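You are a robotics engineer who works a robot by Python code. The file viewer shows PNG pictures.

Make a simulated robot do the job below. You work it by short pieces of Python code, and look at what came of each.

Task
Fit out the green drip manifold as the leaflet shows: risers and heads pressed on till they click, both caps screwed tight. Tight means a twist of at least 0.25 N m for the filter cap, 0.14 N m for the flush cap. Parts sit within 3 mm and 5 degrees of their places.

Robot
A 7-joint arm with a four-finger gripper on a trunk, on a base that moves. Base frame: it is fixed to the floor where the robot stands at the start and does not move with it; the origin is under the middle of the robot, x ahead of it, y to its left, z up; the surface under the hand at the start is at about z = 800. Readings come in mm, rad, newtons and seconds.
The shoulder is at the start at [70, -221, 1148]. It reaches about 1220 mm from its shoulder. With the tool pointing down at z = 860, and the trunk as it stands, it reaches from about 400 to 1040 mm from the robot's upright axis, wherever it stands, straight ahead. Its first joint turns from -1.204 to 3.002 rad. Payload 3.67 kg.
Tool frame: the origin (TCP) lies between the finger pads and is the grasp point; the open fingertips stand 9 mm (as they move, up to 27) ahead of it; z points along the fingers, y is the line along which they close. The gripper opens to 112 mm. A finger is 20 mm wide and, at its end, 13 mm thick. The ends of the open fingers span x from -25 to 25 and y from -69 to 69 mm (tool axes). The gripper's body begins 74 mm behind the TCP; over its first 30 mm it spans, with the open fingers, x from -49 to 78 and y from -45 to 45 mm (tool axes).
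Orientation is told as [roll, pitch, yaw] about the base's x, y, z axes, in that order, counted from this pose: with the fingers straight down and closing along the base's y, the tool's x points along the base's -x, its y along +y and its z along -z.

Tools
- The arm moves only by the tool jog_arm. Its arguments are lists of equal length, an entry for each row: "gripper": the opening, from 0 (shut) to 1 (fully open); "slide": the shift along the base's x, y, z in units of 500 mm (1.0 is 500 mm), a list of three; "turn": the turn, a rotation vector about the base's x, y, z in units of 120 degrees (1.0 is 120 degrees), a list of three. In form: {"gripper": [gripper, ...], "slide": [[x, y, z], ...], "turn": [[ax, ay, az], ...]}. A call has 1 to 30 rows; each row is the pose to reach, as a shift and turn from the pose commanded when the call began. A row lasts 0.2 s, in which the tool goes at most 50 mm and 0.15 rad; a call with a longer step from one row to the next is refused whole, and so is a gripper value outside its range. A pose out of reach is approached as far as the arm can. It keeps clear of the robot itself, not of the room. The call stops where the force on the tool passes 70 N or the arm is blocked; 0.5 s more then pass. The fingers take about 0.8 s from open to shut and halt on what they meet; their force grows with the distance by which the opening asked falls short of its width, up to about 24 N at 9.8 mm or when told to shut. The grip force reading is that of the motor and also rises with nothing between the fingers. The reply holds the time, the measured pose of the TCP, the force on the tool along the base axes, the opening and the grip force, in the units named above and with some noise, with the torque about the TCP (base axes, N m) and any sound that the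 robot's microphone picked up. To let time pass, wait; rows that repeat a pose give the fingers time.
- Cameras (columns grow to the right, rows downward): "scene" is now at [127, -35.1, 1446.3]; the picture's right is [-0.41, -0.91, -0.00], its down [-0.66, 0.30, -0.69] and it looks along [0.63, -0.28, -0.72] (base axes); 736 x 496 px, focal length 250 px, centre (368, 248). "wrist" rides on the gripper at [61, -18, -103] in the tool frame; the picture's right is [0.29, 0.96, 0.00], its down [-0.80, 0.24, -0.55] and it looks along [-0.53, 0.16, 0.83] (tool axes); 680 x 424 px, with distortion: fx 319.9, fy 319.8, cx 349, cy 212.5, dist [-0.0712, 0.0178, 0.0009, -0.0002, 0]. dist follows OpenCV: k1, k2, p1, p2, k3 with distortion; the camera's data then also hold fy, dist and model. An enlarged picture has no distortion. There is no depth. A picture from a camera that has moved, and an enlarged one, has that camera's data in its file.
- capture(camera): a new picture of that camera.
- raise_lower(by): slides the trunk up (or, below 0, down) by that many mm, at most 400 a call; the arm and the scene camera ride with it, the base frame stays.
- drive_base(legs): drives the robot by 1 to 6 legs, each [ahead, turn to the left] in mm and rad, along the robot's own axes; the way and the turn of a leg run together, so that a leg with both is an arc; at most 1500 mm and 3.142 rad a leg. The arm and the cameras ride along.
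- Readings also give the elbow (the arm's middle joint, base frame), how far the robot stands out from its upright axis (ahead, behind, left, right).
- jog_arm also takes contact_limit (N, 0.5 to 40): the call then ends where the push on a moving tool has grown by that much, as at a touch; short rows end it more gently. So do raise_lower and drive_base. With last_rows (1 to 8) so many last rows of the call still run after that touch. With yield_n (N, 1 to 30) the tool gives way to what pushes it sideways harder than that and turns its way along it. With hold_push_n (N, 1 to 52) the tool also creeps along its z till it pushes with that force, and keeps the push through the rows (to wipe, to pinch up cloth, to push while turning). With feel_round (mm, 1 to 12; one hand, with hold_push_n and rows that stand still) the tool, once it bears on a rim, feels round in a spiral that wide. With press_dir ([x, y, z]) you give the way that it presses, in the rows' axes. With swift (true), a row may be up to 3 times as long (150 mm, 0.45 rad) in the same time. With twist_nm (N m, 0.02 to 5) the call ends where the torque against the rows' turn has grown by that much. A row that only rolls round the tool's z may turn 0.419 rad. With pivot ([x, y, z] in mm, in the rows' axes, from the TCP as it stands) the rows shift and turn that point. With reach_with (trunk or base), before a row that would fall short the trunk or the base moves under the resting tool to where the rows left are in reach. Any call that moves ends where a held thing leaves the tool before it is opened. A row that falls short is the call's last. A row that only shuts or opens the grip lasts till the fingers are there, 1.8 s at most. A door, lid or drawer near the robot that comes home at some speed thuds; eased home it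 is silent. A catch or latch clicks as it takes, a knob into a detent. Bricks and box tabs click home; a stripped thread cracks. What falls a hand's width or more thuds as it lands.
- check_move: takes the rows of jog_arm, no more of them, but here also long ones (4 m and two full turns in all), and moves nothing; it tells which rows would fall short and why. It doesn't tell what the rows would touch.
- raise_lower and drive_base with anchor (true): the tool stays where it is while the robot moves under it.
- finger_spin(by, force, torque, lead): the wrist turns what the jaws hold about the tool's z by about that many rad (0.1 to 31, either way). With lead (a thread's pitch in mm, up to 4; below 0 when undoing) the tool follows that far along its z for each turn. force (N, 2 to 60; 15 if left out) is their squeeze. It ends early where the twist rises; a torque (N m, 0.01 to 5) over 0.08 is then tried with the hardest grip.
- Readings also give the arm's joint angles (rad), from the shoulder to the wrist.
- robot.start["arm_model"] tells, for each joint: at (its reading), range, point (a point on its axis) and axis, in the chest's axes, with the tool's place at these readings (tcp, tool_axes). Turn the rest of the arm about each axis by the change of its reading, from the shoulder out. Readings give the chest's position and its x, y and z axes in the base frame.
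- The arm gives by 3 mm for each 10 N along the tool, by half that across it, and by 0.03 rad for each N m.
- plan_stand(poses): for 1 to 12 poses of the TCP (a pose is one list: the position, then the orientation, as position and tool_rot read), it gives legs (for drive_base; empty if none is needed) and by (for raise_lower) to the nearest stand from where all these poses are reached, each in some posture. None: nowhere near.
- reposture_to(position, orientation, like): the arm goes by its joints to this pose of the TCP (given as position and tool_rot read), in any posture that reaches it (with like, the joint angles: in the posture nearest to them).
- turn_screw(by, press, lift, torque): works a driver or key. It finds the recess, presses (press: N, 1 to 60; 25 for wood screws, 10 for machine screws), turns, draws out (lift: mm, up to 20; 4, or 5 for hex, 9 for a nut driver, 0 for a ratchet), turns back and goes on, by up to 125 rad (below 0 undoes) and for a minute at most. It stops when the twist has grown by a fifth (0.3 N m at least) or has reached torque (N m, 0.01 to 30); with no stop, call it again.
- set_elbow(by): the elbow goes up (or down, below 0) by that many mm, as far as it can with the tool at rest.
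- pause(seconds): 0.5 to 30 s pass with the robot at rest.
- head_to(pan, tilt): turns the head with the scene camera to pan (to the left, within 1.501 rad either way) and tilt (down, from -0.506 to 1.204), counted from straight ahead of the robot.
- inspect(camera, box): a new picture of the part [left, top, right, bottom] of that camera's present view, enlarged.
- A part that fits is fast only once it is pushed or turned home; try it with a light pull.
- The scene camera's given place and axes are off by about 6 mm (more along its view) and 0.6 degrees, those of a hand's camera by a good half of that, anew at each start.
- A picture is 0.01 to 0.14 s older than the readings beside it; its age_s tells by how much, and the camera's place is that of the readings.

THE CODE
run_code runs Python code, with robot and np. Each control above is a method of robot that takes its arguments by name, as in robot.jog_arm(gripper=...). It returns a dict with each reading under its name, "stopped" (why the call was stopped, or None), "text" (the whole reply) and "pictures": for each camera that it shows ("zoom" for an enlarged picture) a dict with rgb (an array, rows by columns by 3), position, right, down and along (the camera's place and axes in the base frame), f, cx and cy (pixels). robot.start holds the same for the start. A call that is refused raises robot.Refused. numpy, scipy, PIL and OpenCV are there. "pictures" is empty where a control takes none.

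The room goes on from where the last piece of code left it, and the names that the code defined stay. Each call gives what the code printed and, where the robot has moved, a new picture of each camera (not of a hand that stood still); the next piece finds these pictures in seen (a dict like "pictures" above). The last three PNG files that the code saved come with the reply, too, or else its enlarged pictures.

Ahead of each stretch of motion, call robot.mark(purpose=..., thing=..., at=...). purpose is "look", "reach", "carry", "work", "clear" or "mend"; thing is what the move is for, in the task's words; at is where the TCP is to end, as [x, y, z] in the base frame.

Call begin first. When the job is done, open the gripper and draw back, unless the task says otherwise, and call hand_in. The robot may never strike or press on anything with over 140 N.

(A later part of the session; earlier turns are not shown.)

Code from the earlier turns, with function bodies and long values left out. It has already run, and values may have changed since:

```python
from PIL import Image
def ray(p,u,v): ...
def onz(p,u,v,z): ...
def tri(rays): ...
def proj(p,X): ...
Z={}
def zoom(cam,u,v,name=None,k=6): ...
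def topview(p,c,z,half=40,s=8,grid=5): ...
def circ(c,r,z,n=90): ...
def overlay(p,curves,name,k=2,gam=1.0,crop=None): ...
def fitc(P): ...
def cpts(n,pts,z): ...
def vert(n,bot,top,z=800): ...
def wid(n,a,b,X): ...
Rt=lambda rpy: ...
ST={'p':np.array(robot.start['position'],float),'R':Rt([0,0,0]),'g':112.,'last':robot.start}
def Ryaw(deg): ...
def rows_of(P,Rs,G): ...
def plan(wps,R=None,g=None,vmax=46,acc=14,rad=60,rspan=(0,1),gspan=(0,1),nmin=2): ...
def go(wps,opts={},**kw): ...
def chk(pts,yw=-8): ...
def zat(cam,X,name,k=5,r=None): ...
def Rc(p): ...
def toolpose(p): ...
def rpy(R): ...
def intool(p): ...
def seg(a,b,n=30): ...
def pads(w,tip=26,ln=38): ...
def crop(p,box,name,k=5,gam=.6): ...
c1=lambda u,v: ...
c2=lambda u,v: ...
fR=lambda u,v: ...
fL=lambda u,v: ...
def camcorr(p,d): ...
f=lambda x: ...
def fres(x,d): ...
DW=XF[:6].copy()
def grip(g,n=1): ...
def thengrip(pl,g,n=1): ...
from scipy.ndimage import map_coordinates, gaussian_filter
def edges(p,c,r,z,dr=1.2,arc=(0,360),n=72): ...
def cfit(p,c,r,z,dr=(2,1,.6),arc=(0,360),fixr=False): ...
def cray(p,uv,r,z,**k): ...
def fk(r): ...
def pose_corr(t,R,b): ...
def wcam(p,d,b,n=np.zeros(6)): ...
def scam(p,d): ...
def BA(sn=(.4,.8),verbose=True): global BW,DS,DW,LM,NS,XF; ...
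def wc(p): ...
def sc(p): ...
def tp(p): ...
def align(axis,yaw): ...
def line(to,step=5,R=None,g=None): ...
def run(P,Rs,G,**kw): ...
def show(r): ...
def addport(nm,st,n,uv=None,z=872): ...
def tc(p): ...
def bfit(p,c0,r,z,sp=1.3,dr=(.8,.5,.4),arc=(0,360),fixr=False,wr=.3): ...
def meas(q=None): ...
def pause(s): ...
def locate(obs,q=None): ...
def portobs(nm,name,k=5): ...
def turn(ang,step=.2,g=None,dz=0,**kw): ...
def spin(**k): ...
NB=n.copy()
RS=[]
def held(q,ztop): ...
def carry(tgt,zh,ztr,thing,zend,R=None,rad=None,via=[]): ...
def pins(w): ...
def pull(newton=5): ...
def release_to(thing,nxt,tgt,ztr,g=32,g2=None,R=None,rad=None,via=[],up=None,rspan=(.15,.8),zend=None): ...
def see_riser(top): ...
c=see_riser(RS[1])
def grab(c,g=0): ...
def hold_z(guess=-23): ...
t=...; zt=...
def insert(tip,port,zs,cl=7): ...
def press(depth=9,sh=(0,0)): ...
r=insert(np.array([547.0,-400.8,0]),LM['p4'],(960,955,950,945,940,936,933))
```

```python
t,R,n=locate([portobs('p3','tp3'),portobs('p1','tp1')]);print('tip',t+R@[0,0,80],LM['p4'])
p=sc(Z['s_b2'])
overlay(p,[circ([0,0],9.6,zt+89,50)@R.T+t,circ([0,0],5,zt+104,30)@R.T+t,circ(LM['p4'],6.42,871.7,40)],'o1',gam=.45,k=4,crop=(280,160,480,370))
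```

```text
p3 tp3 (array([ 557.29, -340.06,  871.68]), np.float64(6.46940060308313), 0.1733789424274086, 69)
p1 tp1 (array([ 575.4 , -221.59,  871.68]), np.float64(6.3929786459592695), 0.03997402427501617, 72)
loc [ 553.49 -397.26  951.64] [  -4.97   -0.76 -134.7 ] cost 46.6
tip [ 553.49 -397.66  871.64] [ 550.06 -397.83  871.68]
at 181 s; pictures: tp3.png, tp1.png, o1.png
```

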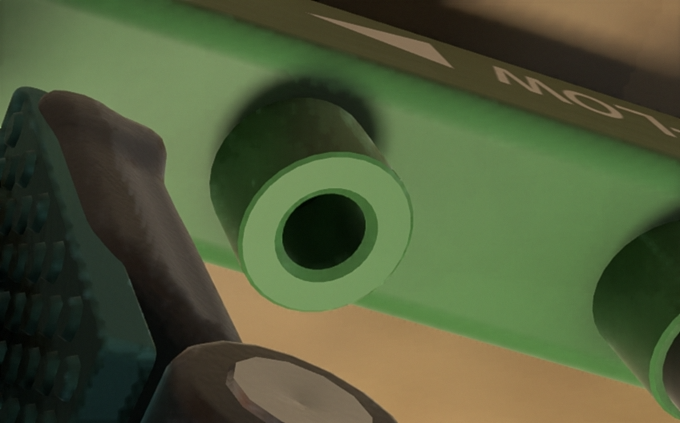

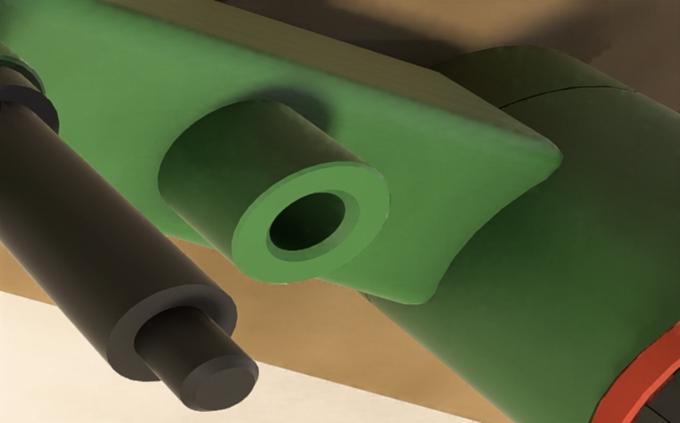

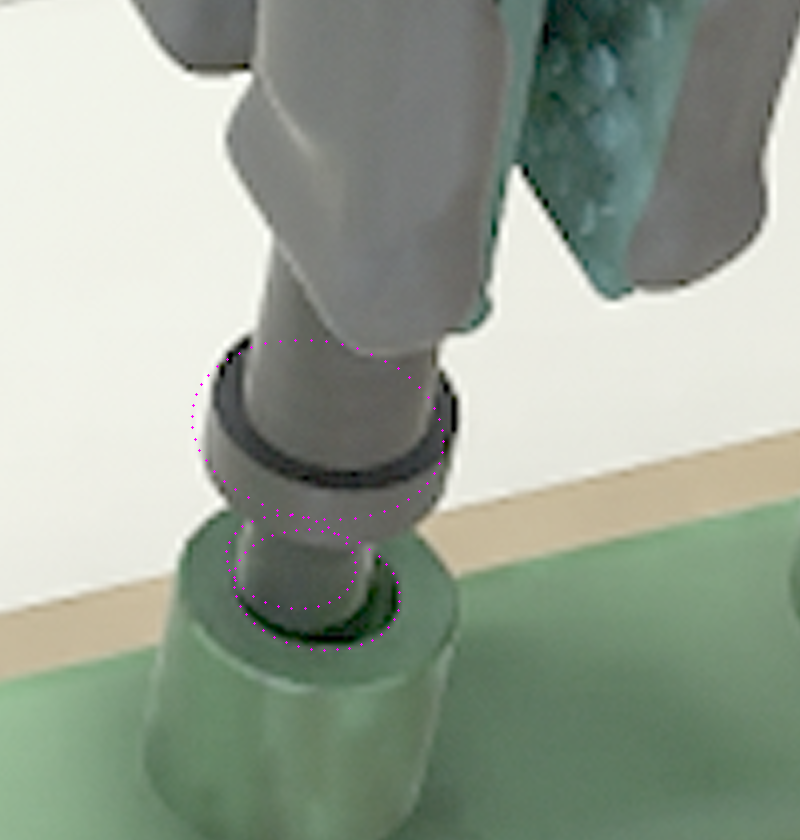

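```python
def gsearch(p,c0,circs,span=4,step=.2,arc=(0,360)):
    im=gaussian_filter(np.sqrt(p['rgb'].astype(float)),(1,1,0));A=np.radians(np.linspace(*arc,60,endpoint=False))
    g=np.arange(-span,span+1e-6,step);D=np.array(np.meshgrid(g,g)).reshape(2,-1).T+np.array(c0[:2]);sco=0
    for r_,z in circs:
        v=[]
        for rr in(r_-.22,r_+.22):
            X=np.c_[(D[:,None,:]+rr*np.c_[np.cos(A),np.sin(A)][None]).reshape(-1,2),np.full(len(D)*len(A),z)]
            uv=proj(p,X);v.append(np.array([map_coordinates(im[...,k],uv.T[::-1],order=1,mode='nearest') for k in range(3)]))
        sco=sco+np.sqrt(np.linalg.norm(v[0]-v[1],axis=0)).reshape(len(D),-1).mean(1)
    return D[sco.argmax()]
def portobs(nm,name,k=5):
    q=zat('wrist',LM[nm],name,k);p=wc(q);z=LM[nm][2]
    c=gsearch(p,LM[nm],[(6.42,z),(10.45,z)]);c,rr,e,k=cfit(p,c,6.42,z,dr=(.5,.4));print(nm,c,round(rr,2),round(e,3))
    return (nm,name,*proj(p,c)[0],1.)
t,R,n=locate([portobs('p3','tp3'),portobs('p1','tp1')]);tip=t+R@[0,0,80];print('tip',tip,LM['p4'])
ST['p']=t.copy()
r=insert(LM['p4']+[1.7,.2,0],LM['p4'],(950.5,948,944,940,936,933),cl=9)
zat('scene',LM['p4']+[0,0,25],'s_b2',10);
```

```text
p3 [ 559.2  -340.18  871.68] 6.42 0.018
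p1 [ 575.4  -221.59  871.68] 6.4 0.044
loc [ 552.42 -396.95  950.97] [  -4.41   -0.59 -136.92] cost 5.2
tip [ 552.42 -397.3   870.97] [ 550.06 -397.83  871.68]
{'t': 182.5, 'position': [550.3, -396.8, 938.0], 'tool_rot': [-0.008, -0.002, -0.139], 'wrist_force': [-2.4, -3.1, 1.3], 'wrist_torque': [-0.03, 0.01, -0.04], 'grip_width': 8.6, 'gripper_force': 24.1}
    joint angles: [2.688, 0.274, -0.246, 2.222, -0.34, -0.428, 0.106]
    elbow: [320.4, -371.3, 1582.4]
    joints allow a turn about the tool's z of: [3.142, -3.84]
    trunk travel left (down, up): [-597.0, 243.0]
    heard: snap
    stopped in row 6: the force on the tool changed by as much as was asked; the commanded pose now lies on the row's line, as far along as the tool got
    cmd [ 551.32 -397.08  938.  ] [   0.      0.   -139.63]
meas [ 550.97 -396.97  938.07]
at 182 s; pictures: scene, wrist, tp3.png, tp1.png, s_b2.png
```

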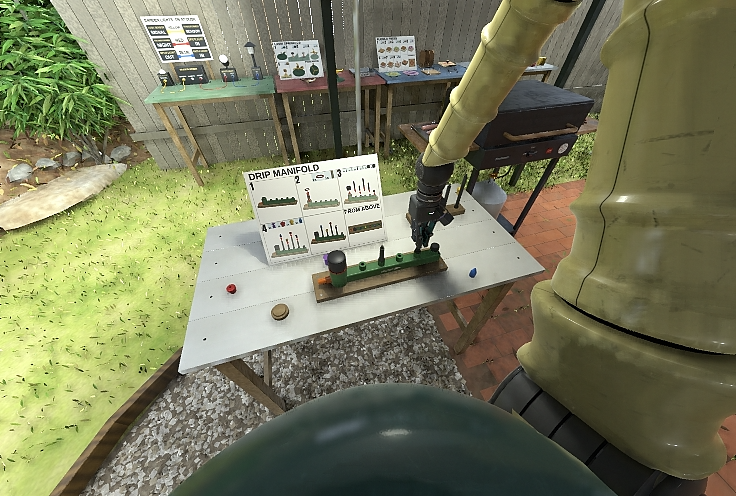

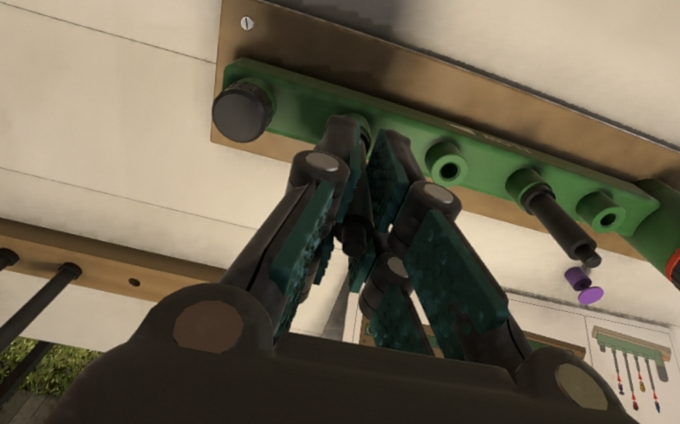

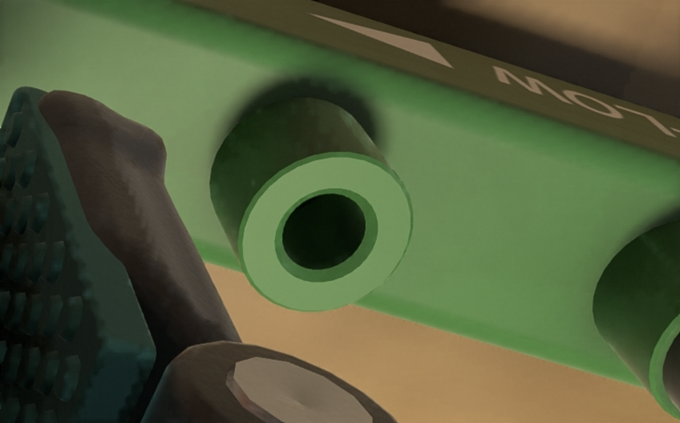

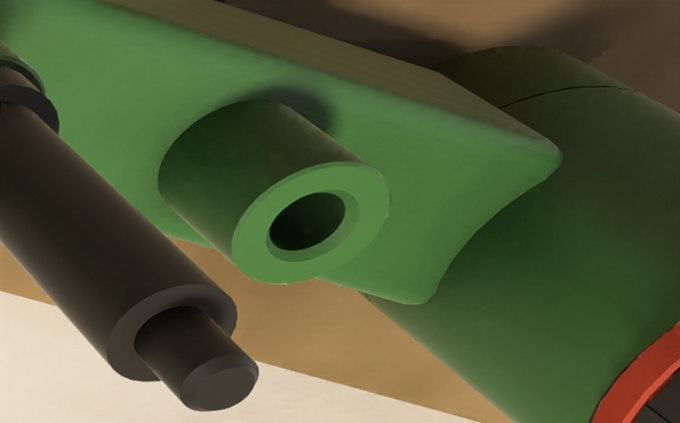

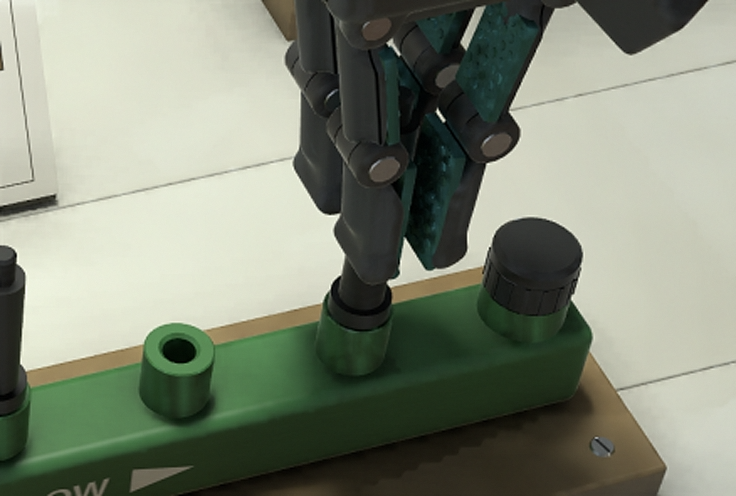

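```python
robot.mark(purpose='work',thing='second-shortest riser',at=[550.1,-397.8,937.5])
r=press(5.5,(-.4,-.5));r=pull(7)
```

```text
{'t': 183.3, 'position': [549.9, -397.0, 938.0], 'tool_rot': [-0.005, -0.005, -0.137], 'wrist_force': [1.1, -4.6, 16.6], 'wrist_torque': [-0.06, 0.05, 0.0], 'grip_width': 8.6, 'gripper_force': 24.2}
    joint angles: [2.688, 0.279, -0.246, 2.224, -0.342, -0.422, 0.105]
    elbow: [317.7, -373.8, 1583.3]
    joints allow a turn about the tool's z of: [3.316, -3.84]
    trunk travel left (down, up): [-597.0, 243.0]
    cmd [ 550.92 -397.58  932.5 ] [   0.      0.   -139.63]
meas [ 550.35 -397.86  937.58]
{'t': 184.0, 'position': [550.1, -397.2, 938.0], 'tool_rot': [-0.003, -0.004, -0.137], 'wrist_force': [-1.6, -1.6, -8.0], 'wrist_torque': [-0.08, 0.02, -0.01], 'grip_width': 8.6, 'gripper_force': 24.1}
    joint angles: [2.691, 0.281, -0.246, 2.224, -0.34, -0.428, 0.103]
    elbow: [319.7, -375.3, 1581.1]
    joints allow a turn about the tool's z of: [3.142, -3.84]
    trunk travel left (down, up): [-597.0, 243.0]
    cmd [ 550.92 -397.58  940.52] [   0.      0.   -139.63]
rose -0.41293168703919036
at 184 s; pictures: scene, wrist
```

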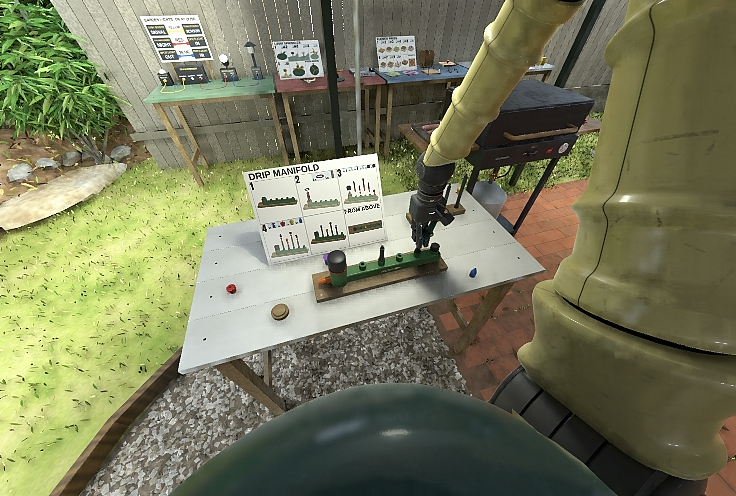

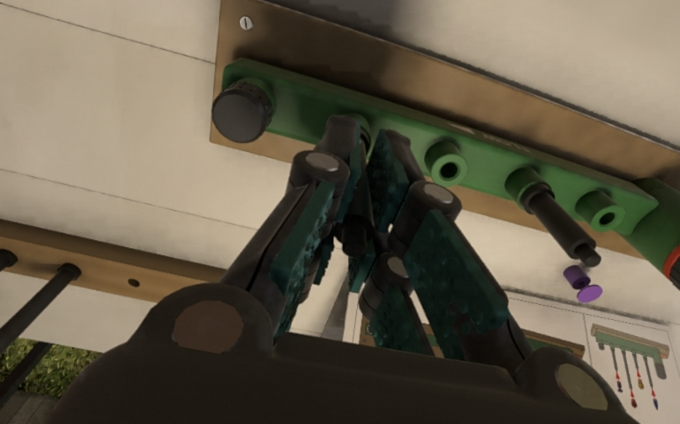

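```python
r=release_to('second-shortest riser','second-longest riser',[740.5,-647.8,918],1015,up=55,rad=[16,35])
c=see_riser(RS[2]);zat('wrist',[828,-800,815],'w_yel2',6);
```

```text
{'t': 186.5, 'position': [549.5, -398.2, 992.0], 'tool_rot': [-0.003, -0.004, -0.137], 'wrist_force': [0.6, -0.2, 0.2], 'wrist_torque': [-0.01, 0.03, -0.01], 'grip_width': 32.1, 'gripper_force': 0.0}
    joint angles: [2.8, 0.272, -0.25, 2.213, -0.321, -0.543, 0.084]
    elbow: [269.5, -370.2, 1609.0]
    joints allow a turn about the tool's z of: [2.618, -3.84]
    trunk travel left (down, up): [-597.0, 243.0]
    cmd [ 550.92 -397.58  995.52] [   0.      0.   -139.63]
every row is in reach
{'t': 189.7, 'position': [738.0, -646.5, 919.3], 'tool_rot': [-0.003, -0.002, -0.139], 'wrist_force': [0.1, 0.8, 0.7], 'wrist_torque': [-0.03, 0.01, -0.01], 'grip_width': 32.1, 'gripper_force': 0.1}
    joint angles: [2.403, 0.588, -0.213, 1.47, -0.361, -0.822, -0.18]
    elbow: [385.2, -514.1, 1441.6]
    joints allow a turn about the tool's z of: [4.014, -3.316]
    trunk travel left (down, up): [-597.0, 243.0]
    cmd [ 740.5 -647.8  918. ] [   0.      0.   -139.63]
-20.54473328923075 [-1.85 -0.39] (array([ -0.98,   2.19, -10.24]), 7.17, 0.023, 72) (array([ -1.14,   2.22, -19.24]), 4.11, 0.021, 72)
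at 190 s; pictures: scene, wrist, w_r.png, o1.png, w_yel2.png
```

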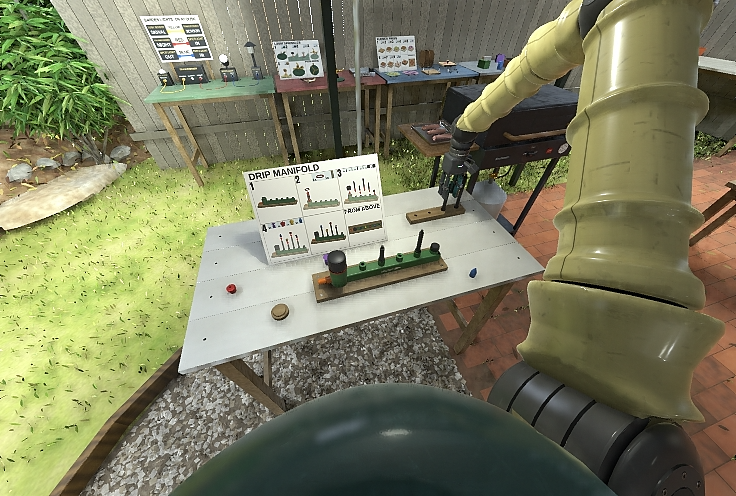

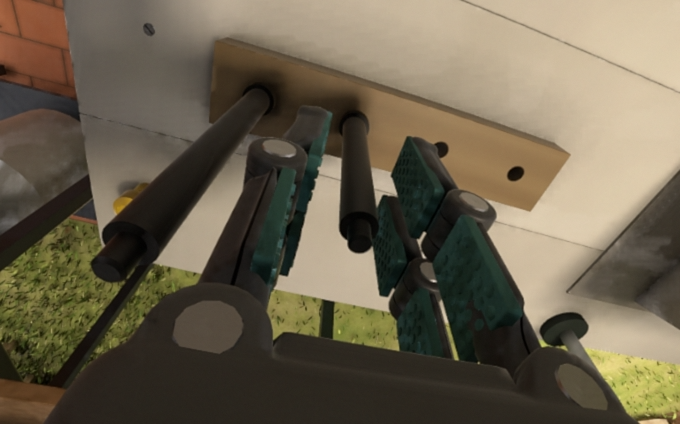

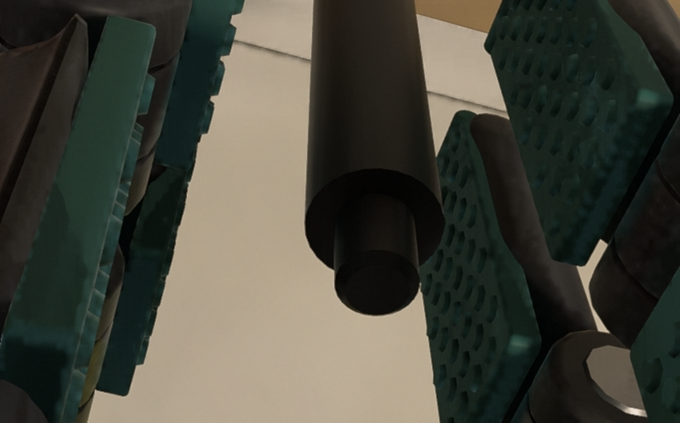

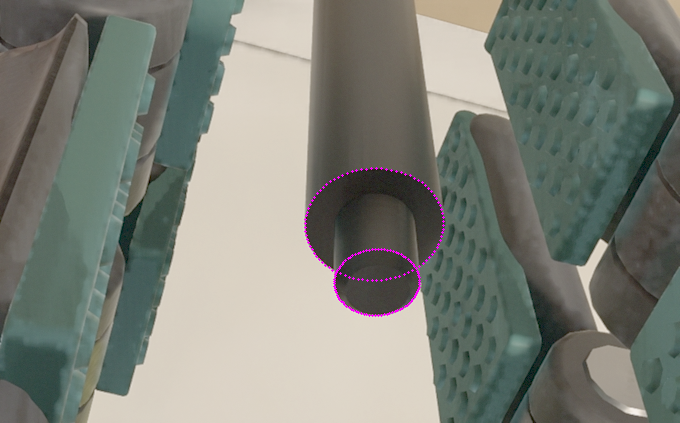

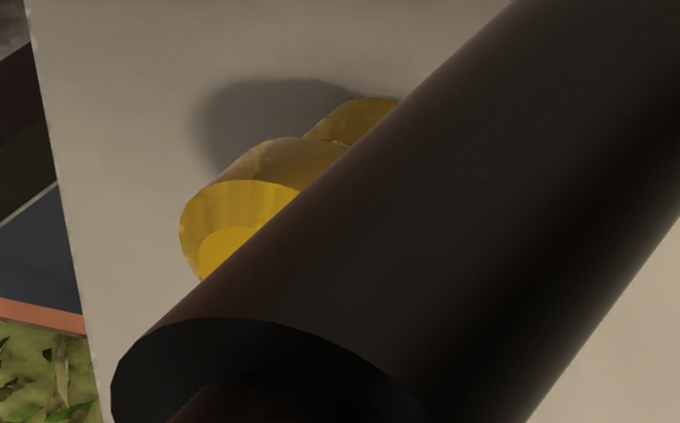

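```python
def tail(pl,d=(4,3,2,1)):
    P,Rs,G=pl;P=list(P)
    for x in d:P.append(P[-1]-[0,0,x])
    return P,Rs+[Rs[-1]]*len(d),G+[G[-1]]*len(d)
def carry(tgt,zh,ztr,thing,zend,R=None,rad=None,via=[],rspan=(.15,.85)):
    robot.mark(purpose='carry',thing=thing,at=[float(tgt[0]),float(tgt[1]),float(zend)])
    p0=ST['p'].copy()
    pl=tail(plan([[p0[0],p0[1],ztr]]+via+[[tgt[0],tgt[1],ztr],[tgt[0],tgt[1],zh+10]],R=R,rad=rad,acc=9,rspan=rspan))
    t_=robot.check_move(**rows_of(*pl))['text'];print(t_);assert 'every' in t_
    return run(*pl)
r=grab(c*[.5,1,1])
if 6<r['grip_width']<12:
    r=carry(LM['p1'],990,1055,'second-longest riser',967,rad=[95,28])
    zt=hold_z();t,R,n=locate([portobs('p3','tp3')]);print('tip',t+R@[0,0,110],LM['p1'])
    p=sc(zat('scene',LM['p1']+[0,0,25],'s_b2',10))
    overlay(p,[circ([0,0],9.6,zt+119.5,50)@R.T+t,circ([0,0],4.5,zt+134.5,30)@R.T+t,circ(LM['p1'],6.42,871.7,40)],'o1',gam=.45,k=4,crop=(280,150,480,360))
    q=zat('wrist',LM['p1'],'w_b2',6)
    overlay(wcam(q,DW,BW,n),[circ([0,0],9.6,zt+114.5,90)@R.T+t,circ(LM['p1'],10.9,871.3,90)],'o2',gam=.5,k=1)
```

```text
{'t': 190.6, 'position': [739.5, -646.3, 918.5], 'tool_rot': [-0.001, -0.003, -0.137], 'wrist_force': [-1.0, 0.1, -0.5], 'wrist_torque': [-0.01, 0.02, 0.0], 'grip_width': 9.1, 'gripper_force': 23.6}
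    mean force: [0.08, -0.01, 0.02]
    joint angles: [2.402, 0.586, -0.209, 1.47, -0.361, -0.82, -0.178]
    elbow: [387.3, -517.7, 1440.9]
    joints allow a turn about the tool's z of: [4.014, -3.316]
    trunk travel left (down, up): [-597.0, 243.0]
    cmd [ 741.17 -646.02  918.  ] [   0.      0.   -139.63]
every row is in reach
{'t': 195.3, 'position': [573.5, -218.0, 989.8], 'tool_rot': [-0.001, -0.003, -0.137], 'wrist_force': [-0.2, 1.0, 0.8], 'wrist_torque': [0.01, 0.01, -0.04], 'grip_width': 8.8, 'gripper_force': 23.2}
    joint angles: [2.737, 0.056, 0.042, 2.229, -0.143, -0.51, 0.279]
    elbow: [308.0, -250.1, 1613.4]
    joints allow a turn about the tool's z of: [1.571, -4.189]
    trunk travel left (down, up): [-597.0, 243.0]
    cmd [ 574.45 -219.62  990.  ] [   0.      0.   -139.63]
held top z (np.float64(-25.0), array([ -0.  ,  -0.44, -14.7 ]), 0.04327930900061849)
p3 [ 558.76 -338.51  871.68] 6.44 0.014
loc [ 574.62 -218.18  989.9 ] [  -0.05   -2.74 -139.1 ] cost 3.4
tip [ 574.92 -218.22  879.9 ] [ 574.45 -219.62  871.68]
at 195 s; pictures: scene, wrist, o1.png, w_b2.png, o2.png
```

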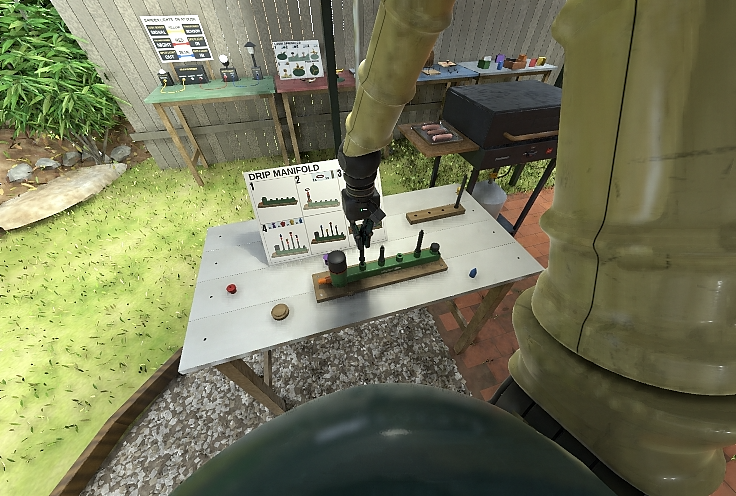

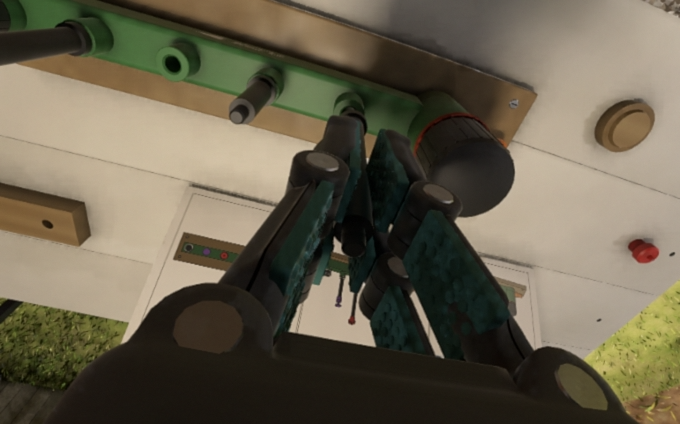

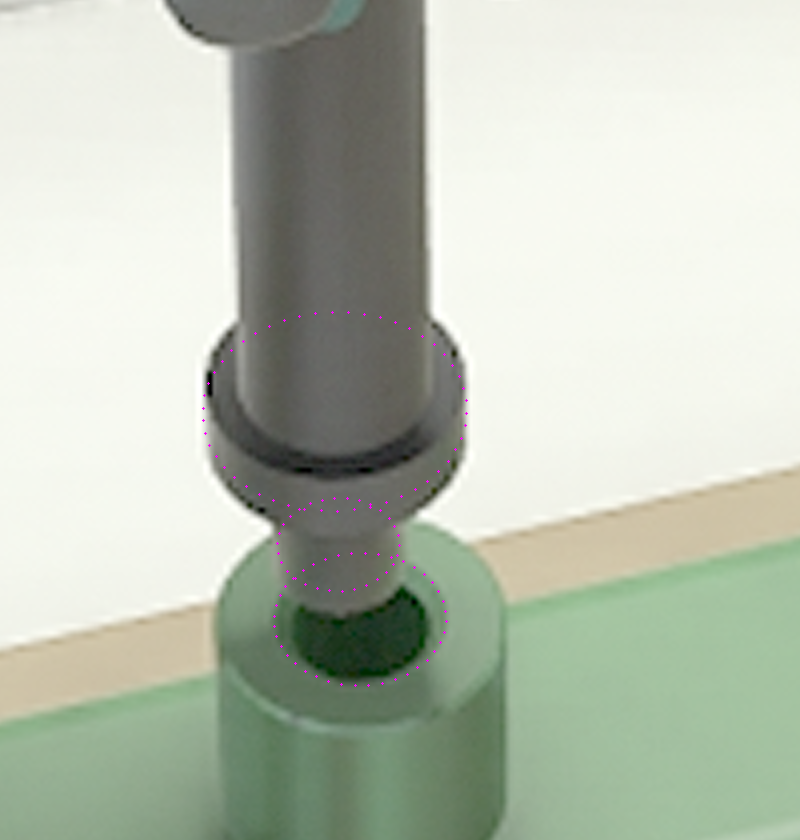

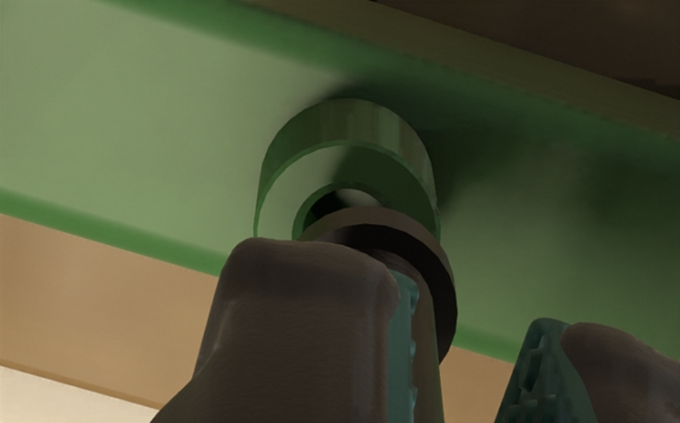

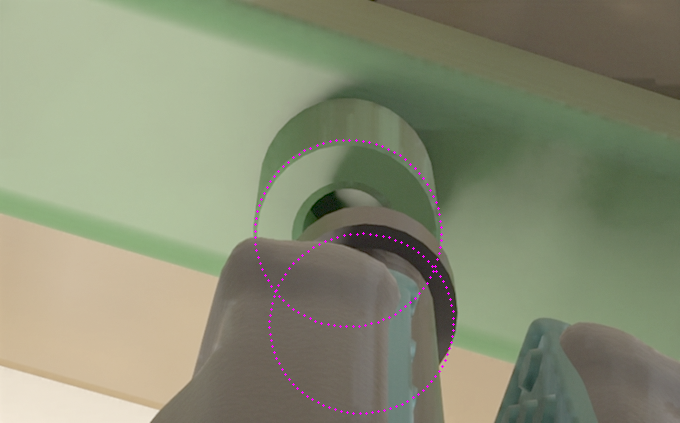

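```python
r=insert(np.array([574.5,-218.3,0]),LM['p1'],(987,982,977,972,968,964),cl=12)
zat('scene',LM['p1']+[0,0,25],'s_b2',10);
```

```text
{'t': 197.3, 'position': [574.5, -218.7, 967.7], 'tool_rot': [-0.006, -0.004, -0.14], 'wrist_force': [-2.3, -2.9, 2.0], 'wrist_torque': [0.03, -0.02, -0.01], 'grip_width': 8.8, 'gripper_force': 24.1}
    joint angles: [2.695, 0.047, 0.037, 2.234, -0.145, -0.461, 0.281]
    elbow: [325.7, -246.0, 1604.4]
    joints allow a turn about the tool's z of: [1.571, -4.189]
    trunk travel left (down, up): [-597.0, 243.0]
    heard: snap
    stopped in row 6: the force on the tool changed by as much as was asked; the commanded pose now lies on the row's line, as far along as the tool got
    cmd [ 574.42 -220.41  967.7 ] [   0.      0.   -139.63]
meas [ 574.55 -218.83  967.41]
at 197 s; pictures: scene, wrist, s_b2.png
```

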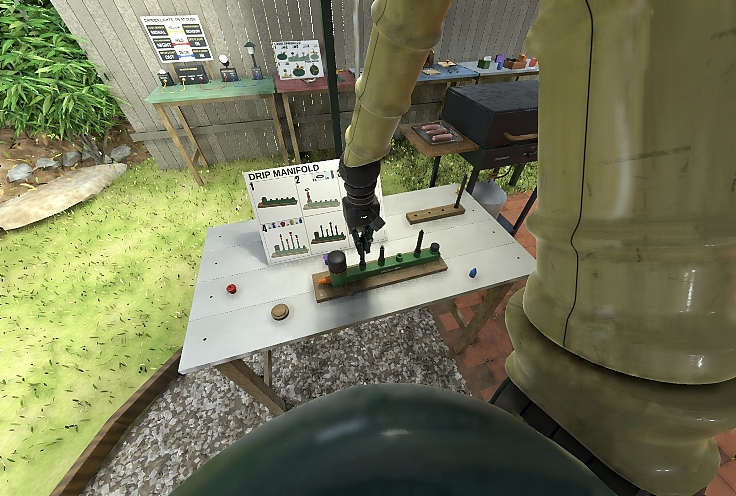

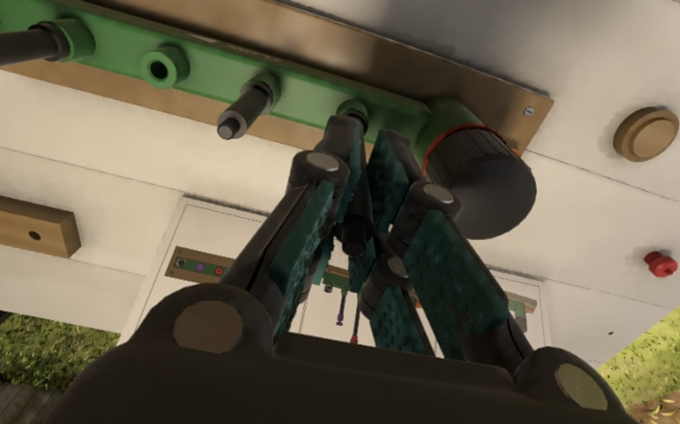

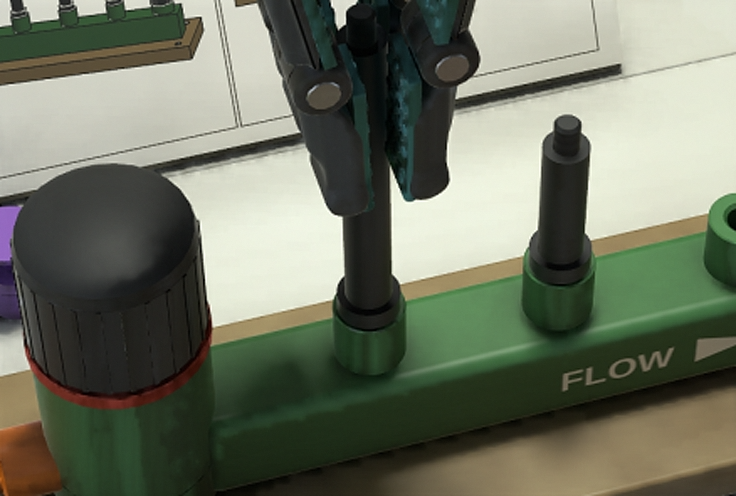

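```python
robot.mark(purpose='work',thing='second-longest riser',at=[574.5,-219.6,967.5])
r=pull(7)
if r['wrist_force'][2]<-3.5:
    r=release_to('second-longest riser','longest riser',[732.4,-706.8,948],1045,up=54,rad=[15,35])
    c=see_riser(RS[3]);zat('wrist',[828,-800,815],'w_yel2',6)
```

```text
{'t': 197.8, 'position': [574.8, -218.8, 967.8], 'tool_rot': [-0.004, 0.003, -0.138], 'wrist_force': [-1.5, -2.0, -7.9], 'wrist_torque': [-0.04, -0.1, 0.05], 'grip_width': 8.8, 'gripper_force': 24.0}
    joint angles: [2.695, 0.049, 0.037, 2.232, -0.145, -0.469, 0.279]
    elbow: [330.5, -245.6, 1602.4]
    joints allow a turn about the tool's z of: [1.571, -4.189]
    trunk travel left (down, up): [-597.0, 243.0]
    cmd [ 574.42 -220.41  970.76] [   0.      0.   -139.63]
rose 0.7174540866428742
{'t': 200.3, 'position': [574.0, -218.8, 1024.6], 'tool_rot': [-0.002, 0.003, -0.138], 'wrist_force': [0.5, -1.0, -0.7], 'wrist_torque': [0.02, -0.03, 0.03], 'grip_width': 31.9, 'gripper_force': 0.0}
    joint angles: [2.798, 0.061, 0.045, 2.215, -0.133, -0.592, 0.271]
    elbow: [277.8, -251.8, 1627.5]
    joints allow a turn about the tool's z of: [1.396, -4.189]
    trunk travel left (down, up): [-598.0, 242.0]
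    cmd [ 574.42 -220.41 1024.76] [   0.      0.   -139.63]
every row is in reach
{'t': 204.3, 'position': [732.5, -708.4, 947.1], 'tool_rot': [-0.001, 0.005, -0.138], 'wrist_force': [0.0, 0.5, -0.5], 'wrist_torque': [0.0, 0.04, -0.01], 'grip_width': 31.9, 'gripper_force': 0.1}
    joint angles: [2.421, 0.634, -0.25, 1.368, -0.349, -0.915, -0.269]
    elbow: [367.7, -537.6, 1435.6]
    joints allow a turn about the tool's z of: [4.014, -3.142]
    trunk travel left (down, up): [-598.0, 242.0]
    cmd [ 732.4 -706.8  948. ] [   0.      0.   -139.63]
-23.151700397598802 [0.26 0.32] (array([  0.  ,   0.74, -12.85]), 7.25, 0.163, 71) (array([ -0.94,   0.01, -21.85]), 3.98, 0.132, 72)
at 204 s; pictures: scene, wrist, w_r.png, o1.png, w_yel2.png
```

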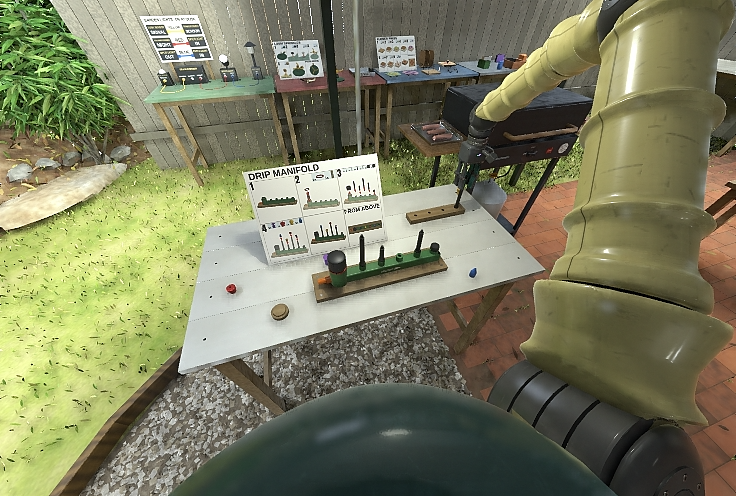

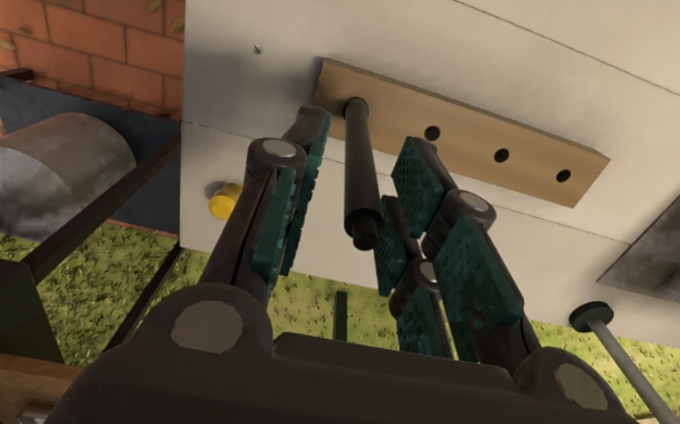

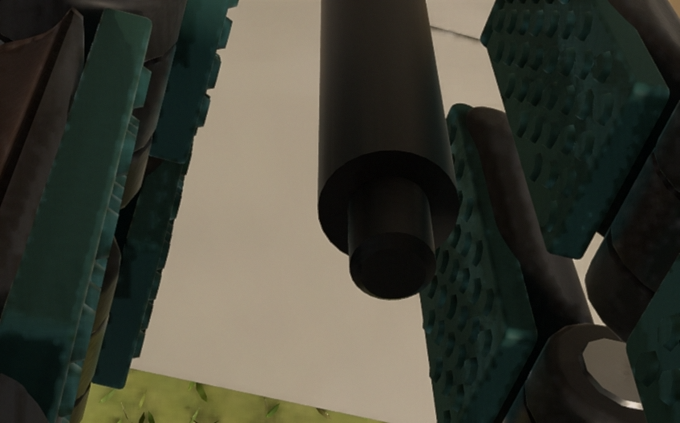

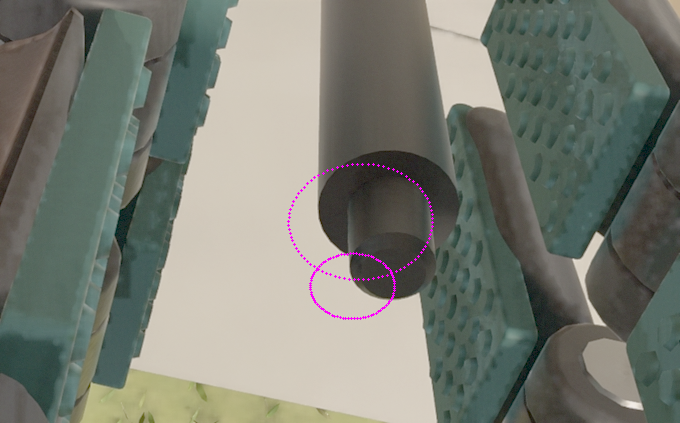

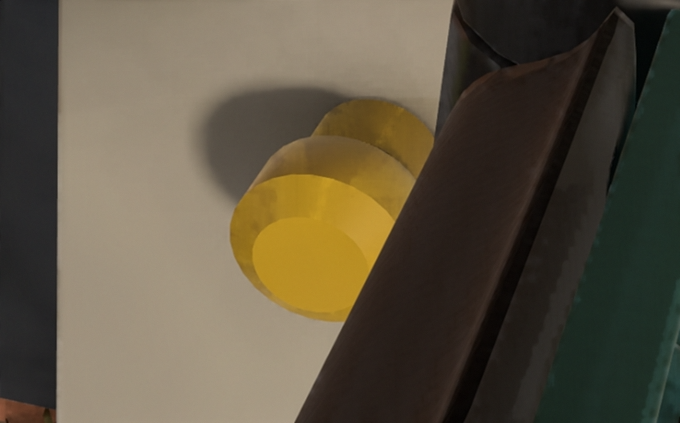

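```python
p=tc(Z['w_r']);c=gsearch(p,[1,2],[(7.1,-12.85),(4.1,-21.85)],span=4);c,rr,e,_=cfit(p,c,7.1,-12.85,dr=(.5,.4),arc=(-130,130));print(c,rr,e)
assert e<.06
r=grab(c*.9)
if 6<r['grip_width']<12:
    r=carry(LM['p3'],1020,1070,'longest riser',997,rad=[85,60,28],via=[[630,-395,1070]])
    zt=hold_z(-25);print(meas());zat('wrist',LM['D'],'tD',6);zat('wrist',LM['p3'],'w_b2',6);zat('scene',LM['p3']+[0,0,25],'s_b2',10)
```

```text
[  2.47   2.87 -12.85] 7.069504802007644 0.027390062842117313
{'t': 205.5, 'position': [731.2, -706.4, 948.4], 'tool_rot': [-0.001, 0.005, -0.138], 'wrist_force': [-0.2, 0.0, 0.2], 'wrist_torque': [-0.01, 0.0, 0.01], 'grip_width': 8.9, 'gripper_force': 23.7}
    mean force: [-0.22, 0.16, -0.01]
    joint angles: [2.428, 0.632, -0.251, 1.377, -0.349, -0.913, -0.265]
    elbow: [368.7, -536.6, 1439.9]
    joints allow a turn about the tool's z of: [4.014, -3.142]
    trunk travel left (down, up): [-598.0, 242.0]
    cmd [ 730.83 -704.36  948.  ] [   0.      0.   -139.63]
every row is in reach
{'t': 209.9, 'position': [558.7, -337.8, 1018.3], 'tool_rot': [-0.003, 0.003, -0.14], 'wrist_force': [-0.4, 0.3, 0.5], 'wrist_torque': [-0.01, 0.02, 0.03], 'grip_width': 8.9, 'gripper_force': 24.0}
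    joint angles: [2.822, 0.195, -0.152, 2.222, -0.25, -0.588, 0.141]
    elbow: [263.5, -329.5, 1620.3]
    joints allow a turn about the tool's z of: [2.094, -4.014]
    trunk travel left (down, up): [-598.0, 242.0]
    cmd [ 558.21 -338.54 1020.  ] [   0.      0.   -139.63]
held top z (np.float64(-24.0), array([  0.01,  -0.32, -13.7 ]), 0.03011368713974516)
[ 559.02 -337.81 1018.82]
at 210 s; pictures: scene, wrist, tD.png, w_b2.png, s_b2.png
```

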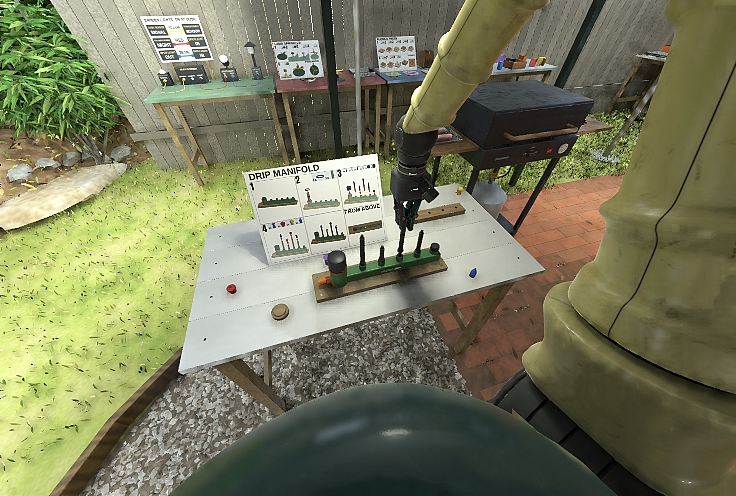

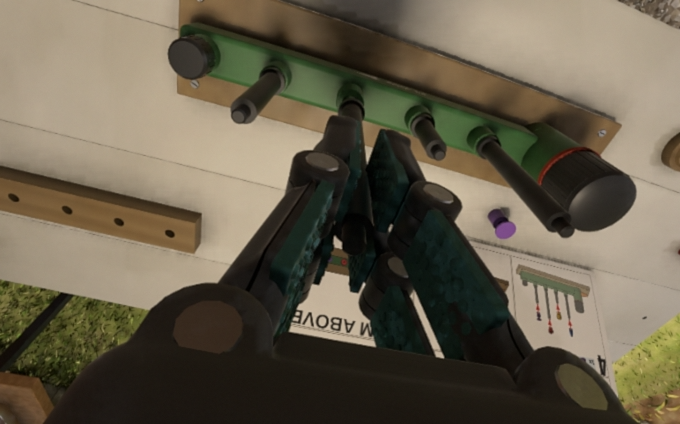

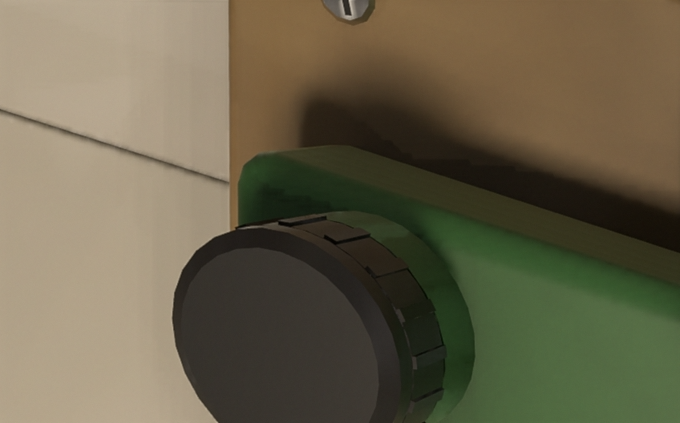

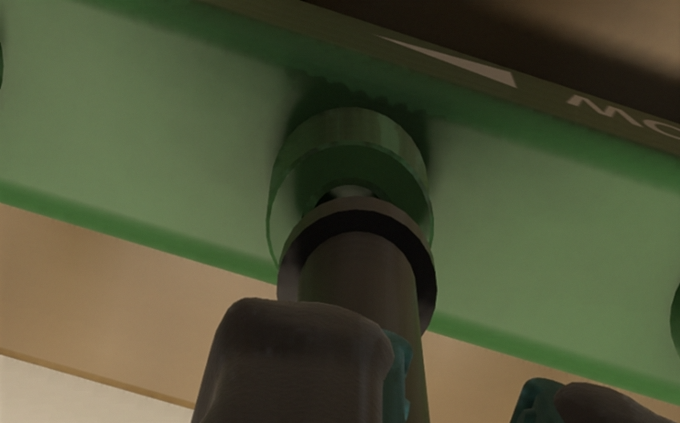

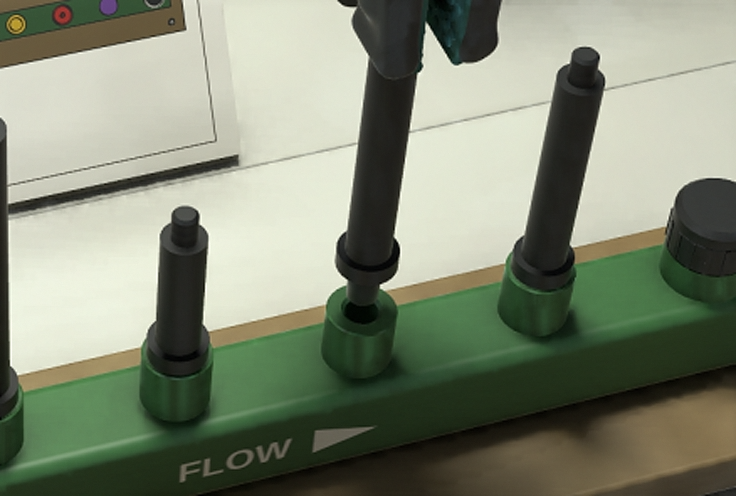

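```python
p=wc(Z['w_b2']);m=tp(Z['w_b2'])[0];zc=m[2]-(-23+144.5)
a=bfit(p,LM['p3'],10.45,871.7,arc=(120,270),fixr=True,sp=.8);b=bfit(p,LM['p3'],9.55,zc,arc=(90,260),fixr=True,sp=.8);print(a,b)
d=(b[0]-a[0]);print(d)
overlay(sc(Z['s_b2']),[circ(LM['p3']+d,9.55,zc,50),circ(LM['p3'],6.42,871.7,40)],'o1',gam=.45,k=4,crop=(280,180,460,360))
if np.hypot(*d[:2])<2:
    r=insert(LM['p3']+d,LM['p3'],(1017,1012,1007,1002,998,994),cl=12)
    zat('scene',LM['p3']+[0,0,25],'s_b3',10)
```

```text
(array([ 558.46, -338.2 ,  871.7 ]), 10.45, 0.02, 72) (array([ 558.9 , -337.49,  897.84]), 9.55, 0.02, 72)
[ 0.44  0.71 26.14]
{'t': 212.0, 'position': [558.8, -339.3, 998.2], 'tool_rot': [-0.001, 0.0, -0.136], 'wrist_force': [0.1, 0.6, 1.7], 'wrist_torque': [0.03, 0.01, -0.02], 'grip_width': 8.9, 'gripper_force': 23.7}
    joint angles: [2.786, 0.197, -0.155, 2.231, -0.253, -0.539, 0.141]
    elbow: [280.2, -327.8, 1611.0]
    joints allow a turn about the tool's z of: [2.269, -4.014]
    trunk travel left (down, up): [-598.0, 242.0]
    heard: snap
    stopped in row 6: the force on the tool changed by as much as was asked; the commanded pose now lies on the row's line, as far along as the tool got
    cmd [ 557.95 -338.97  998.2 ] [   0.      0.   -139.63]
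meas [ 558.27 -339.3   998.26]
at 212 s; pictures: scene, wrist, o1.png, s_b3.png
```

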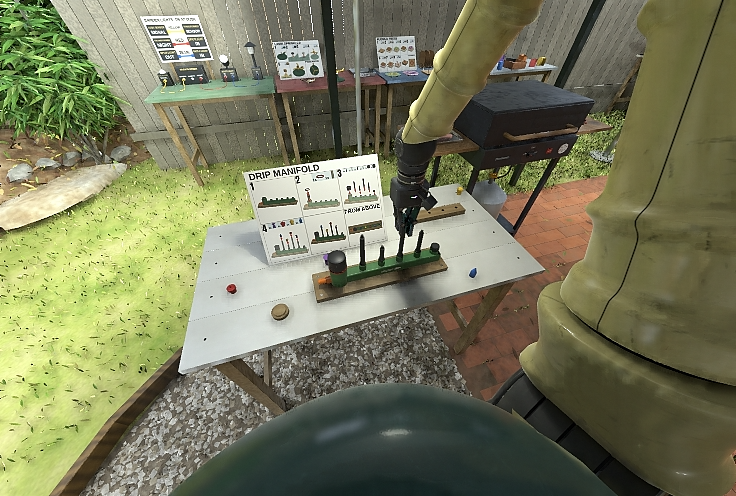

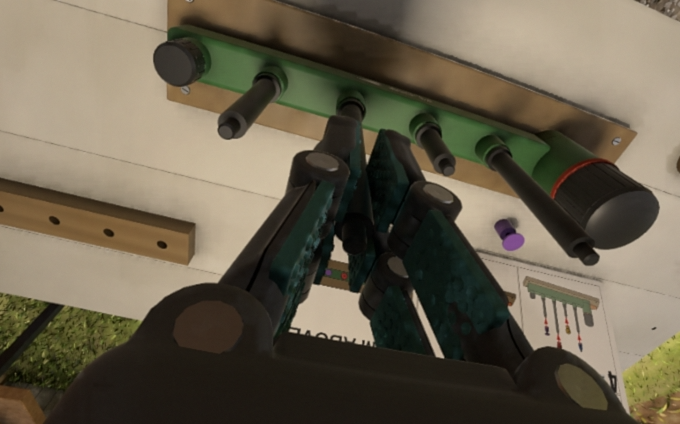

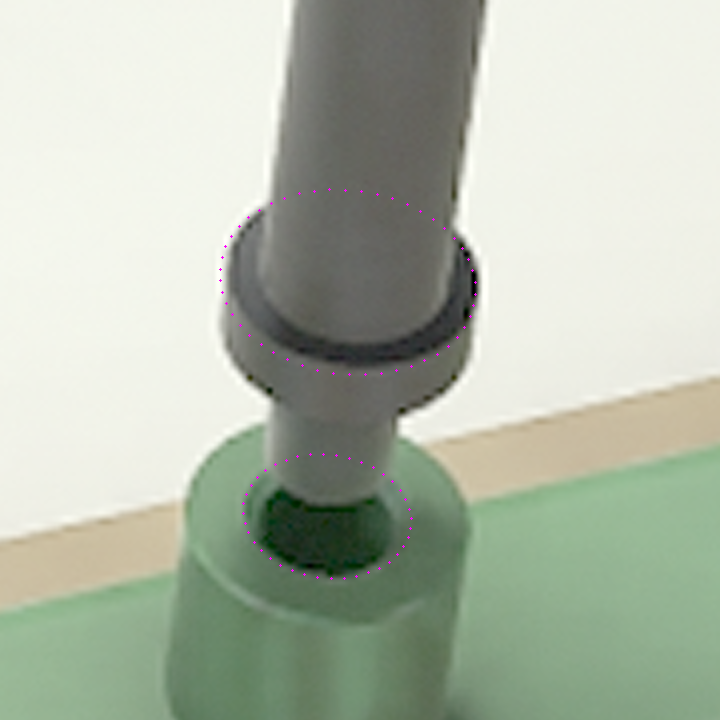

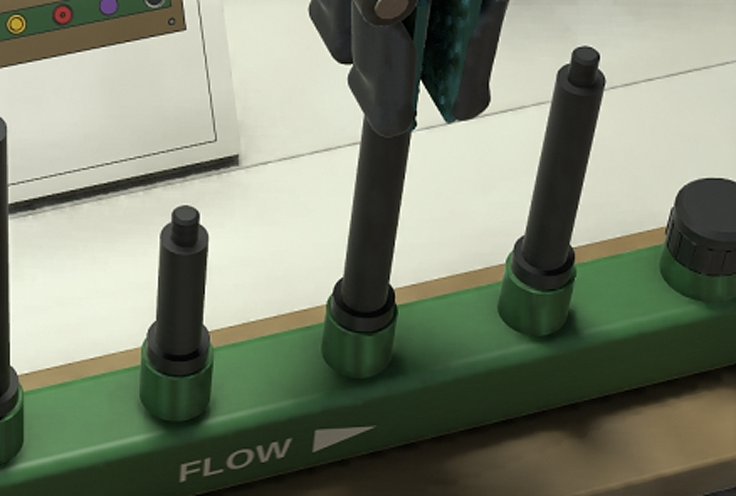

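```python
robot.mark(purpose='work',thing='longest riser',at=[558.2,-338.5,998])
r=pull(7)
zat('scene',[828,-800,815],'s_yel2',12)
Zs=lambda n:sc(Z[n]);Zw=lambda n:wc(Z[n])
print('purple top',tri([ray(Zs('s_m1'),223,103),ray(wcam(Z['w2_pur'],DW,BW,NS[4]),361.5,279),ray(Zw('w8_pur'),376,277)]))
print('blue top',tri([ray(Zs('s_p'),372,397),ray(wcam(Z['w_blue'],DW,BW,NB),457,264)]))
print('red nub',tri([ray(wcam(Z['w1_red'],DW,BW,NS[3]),361,254),ray(wcam(Z['w6_red'],DW,BW,NS[8]),66,267)]))
print('red face',tri([ray(wcam(Z['w1_red'],DW,BW,NS[3]),342,235),ray(wcam(Z['w6_red'],DW,BW,NS[8]),99,243),ray(Zw('w9_red'),335,246)]))
Image.fromarray(Z['w_yel']['rgb']).save('w_yel.png');Image.fromarray(Z['w_blue2']['rgb']).save('w_blue2.png')
```

```text
{'t': 212.6, 'position': [558.7, -339.2, 998.2], 'tool_rot': [-0.001, 0.0, -0.136], 'wrist_force': [1.1, -1.9, -6.8], 'wrist_torque': [-0.09, -0.1, 0.01], 'grip_width': 8.9, 'gripper_force': 23.7}
    joint angles: [2.787, 0.194, -0.155, 2.232, -0.253, -0.538, 0.143]
    elbow: [276.7, -324.8, 1615.5]
    joints allow a turn about the tool's z of: [2.269, -4.014]
    trunk travel left (down, up): [-598.0, 242.0]
    cmd [ 557.95 -338.97 1001.16] [   0.      0.   -139.63]
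rose 0.010618877446177066
purple top (array([ 679.82, -137.35,  834.46]), [0.23360036674460924, 0.8203385557891505, 1.0266341421816159])
blue top (array([ 437.24, -545.33,  836.09]), [0.48106150130597475, 0.4810615013059326])
red nub (array([694.57, 161.49, 828.92]), [0.05678544855539061, 0.056785448555474294])
red face (array([695.25, 163.34, 821.41]), [0.18336215280929866, 0.18031394987568167, 0.08886875563619502])
at 213 s; pictures: scene, wrist, s_yel2.png, w_yel.png, w_blue2.png
```

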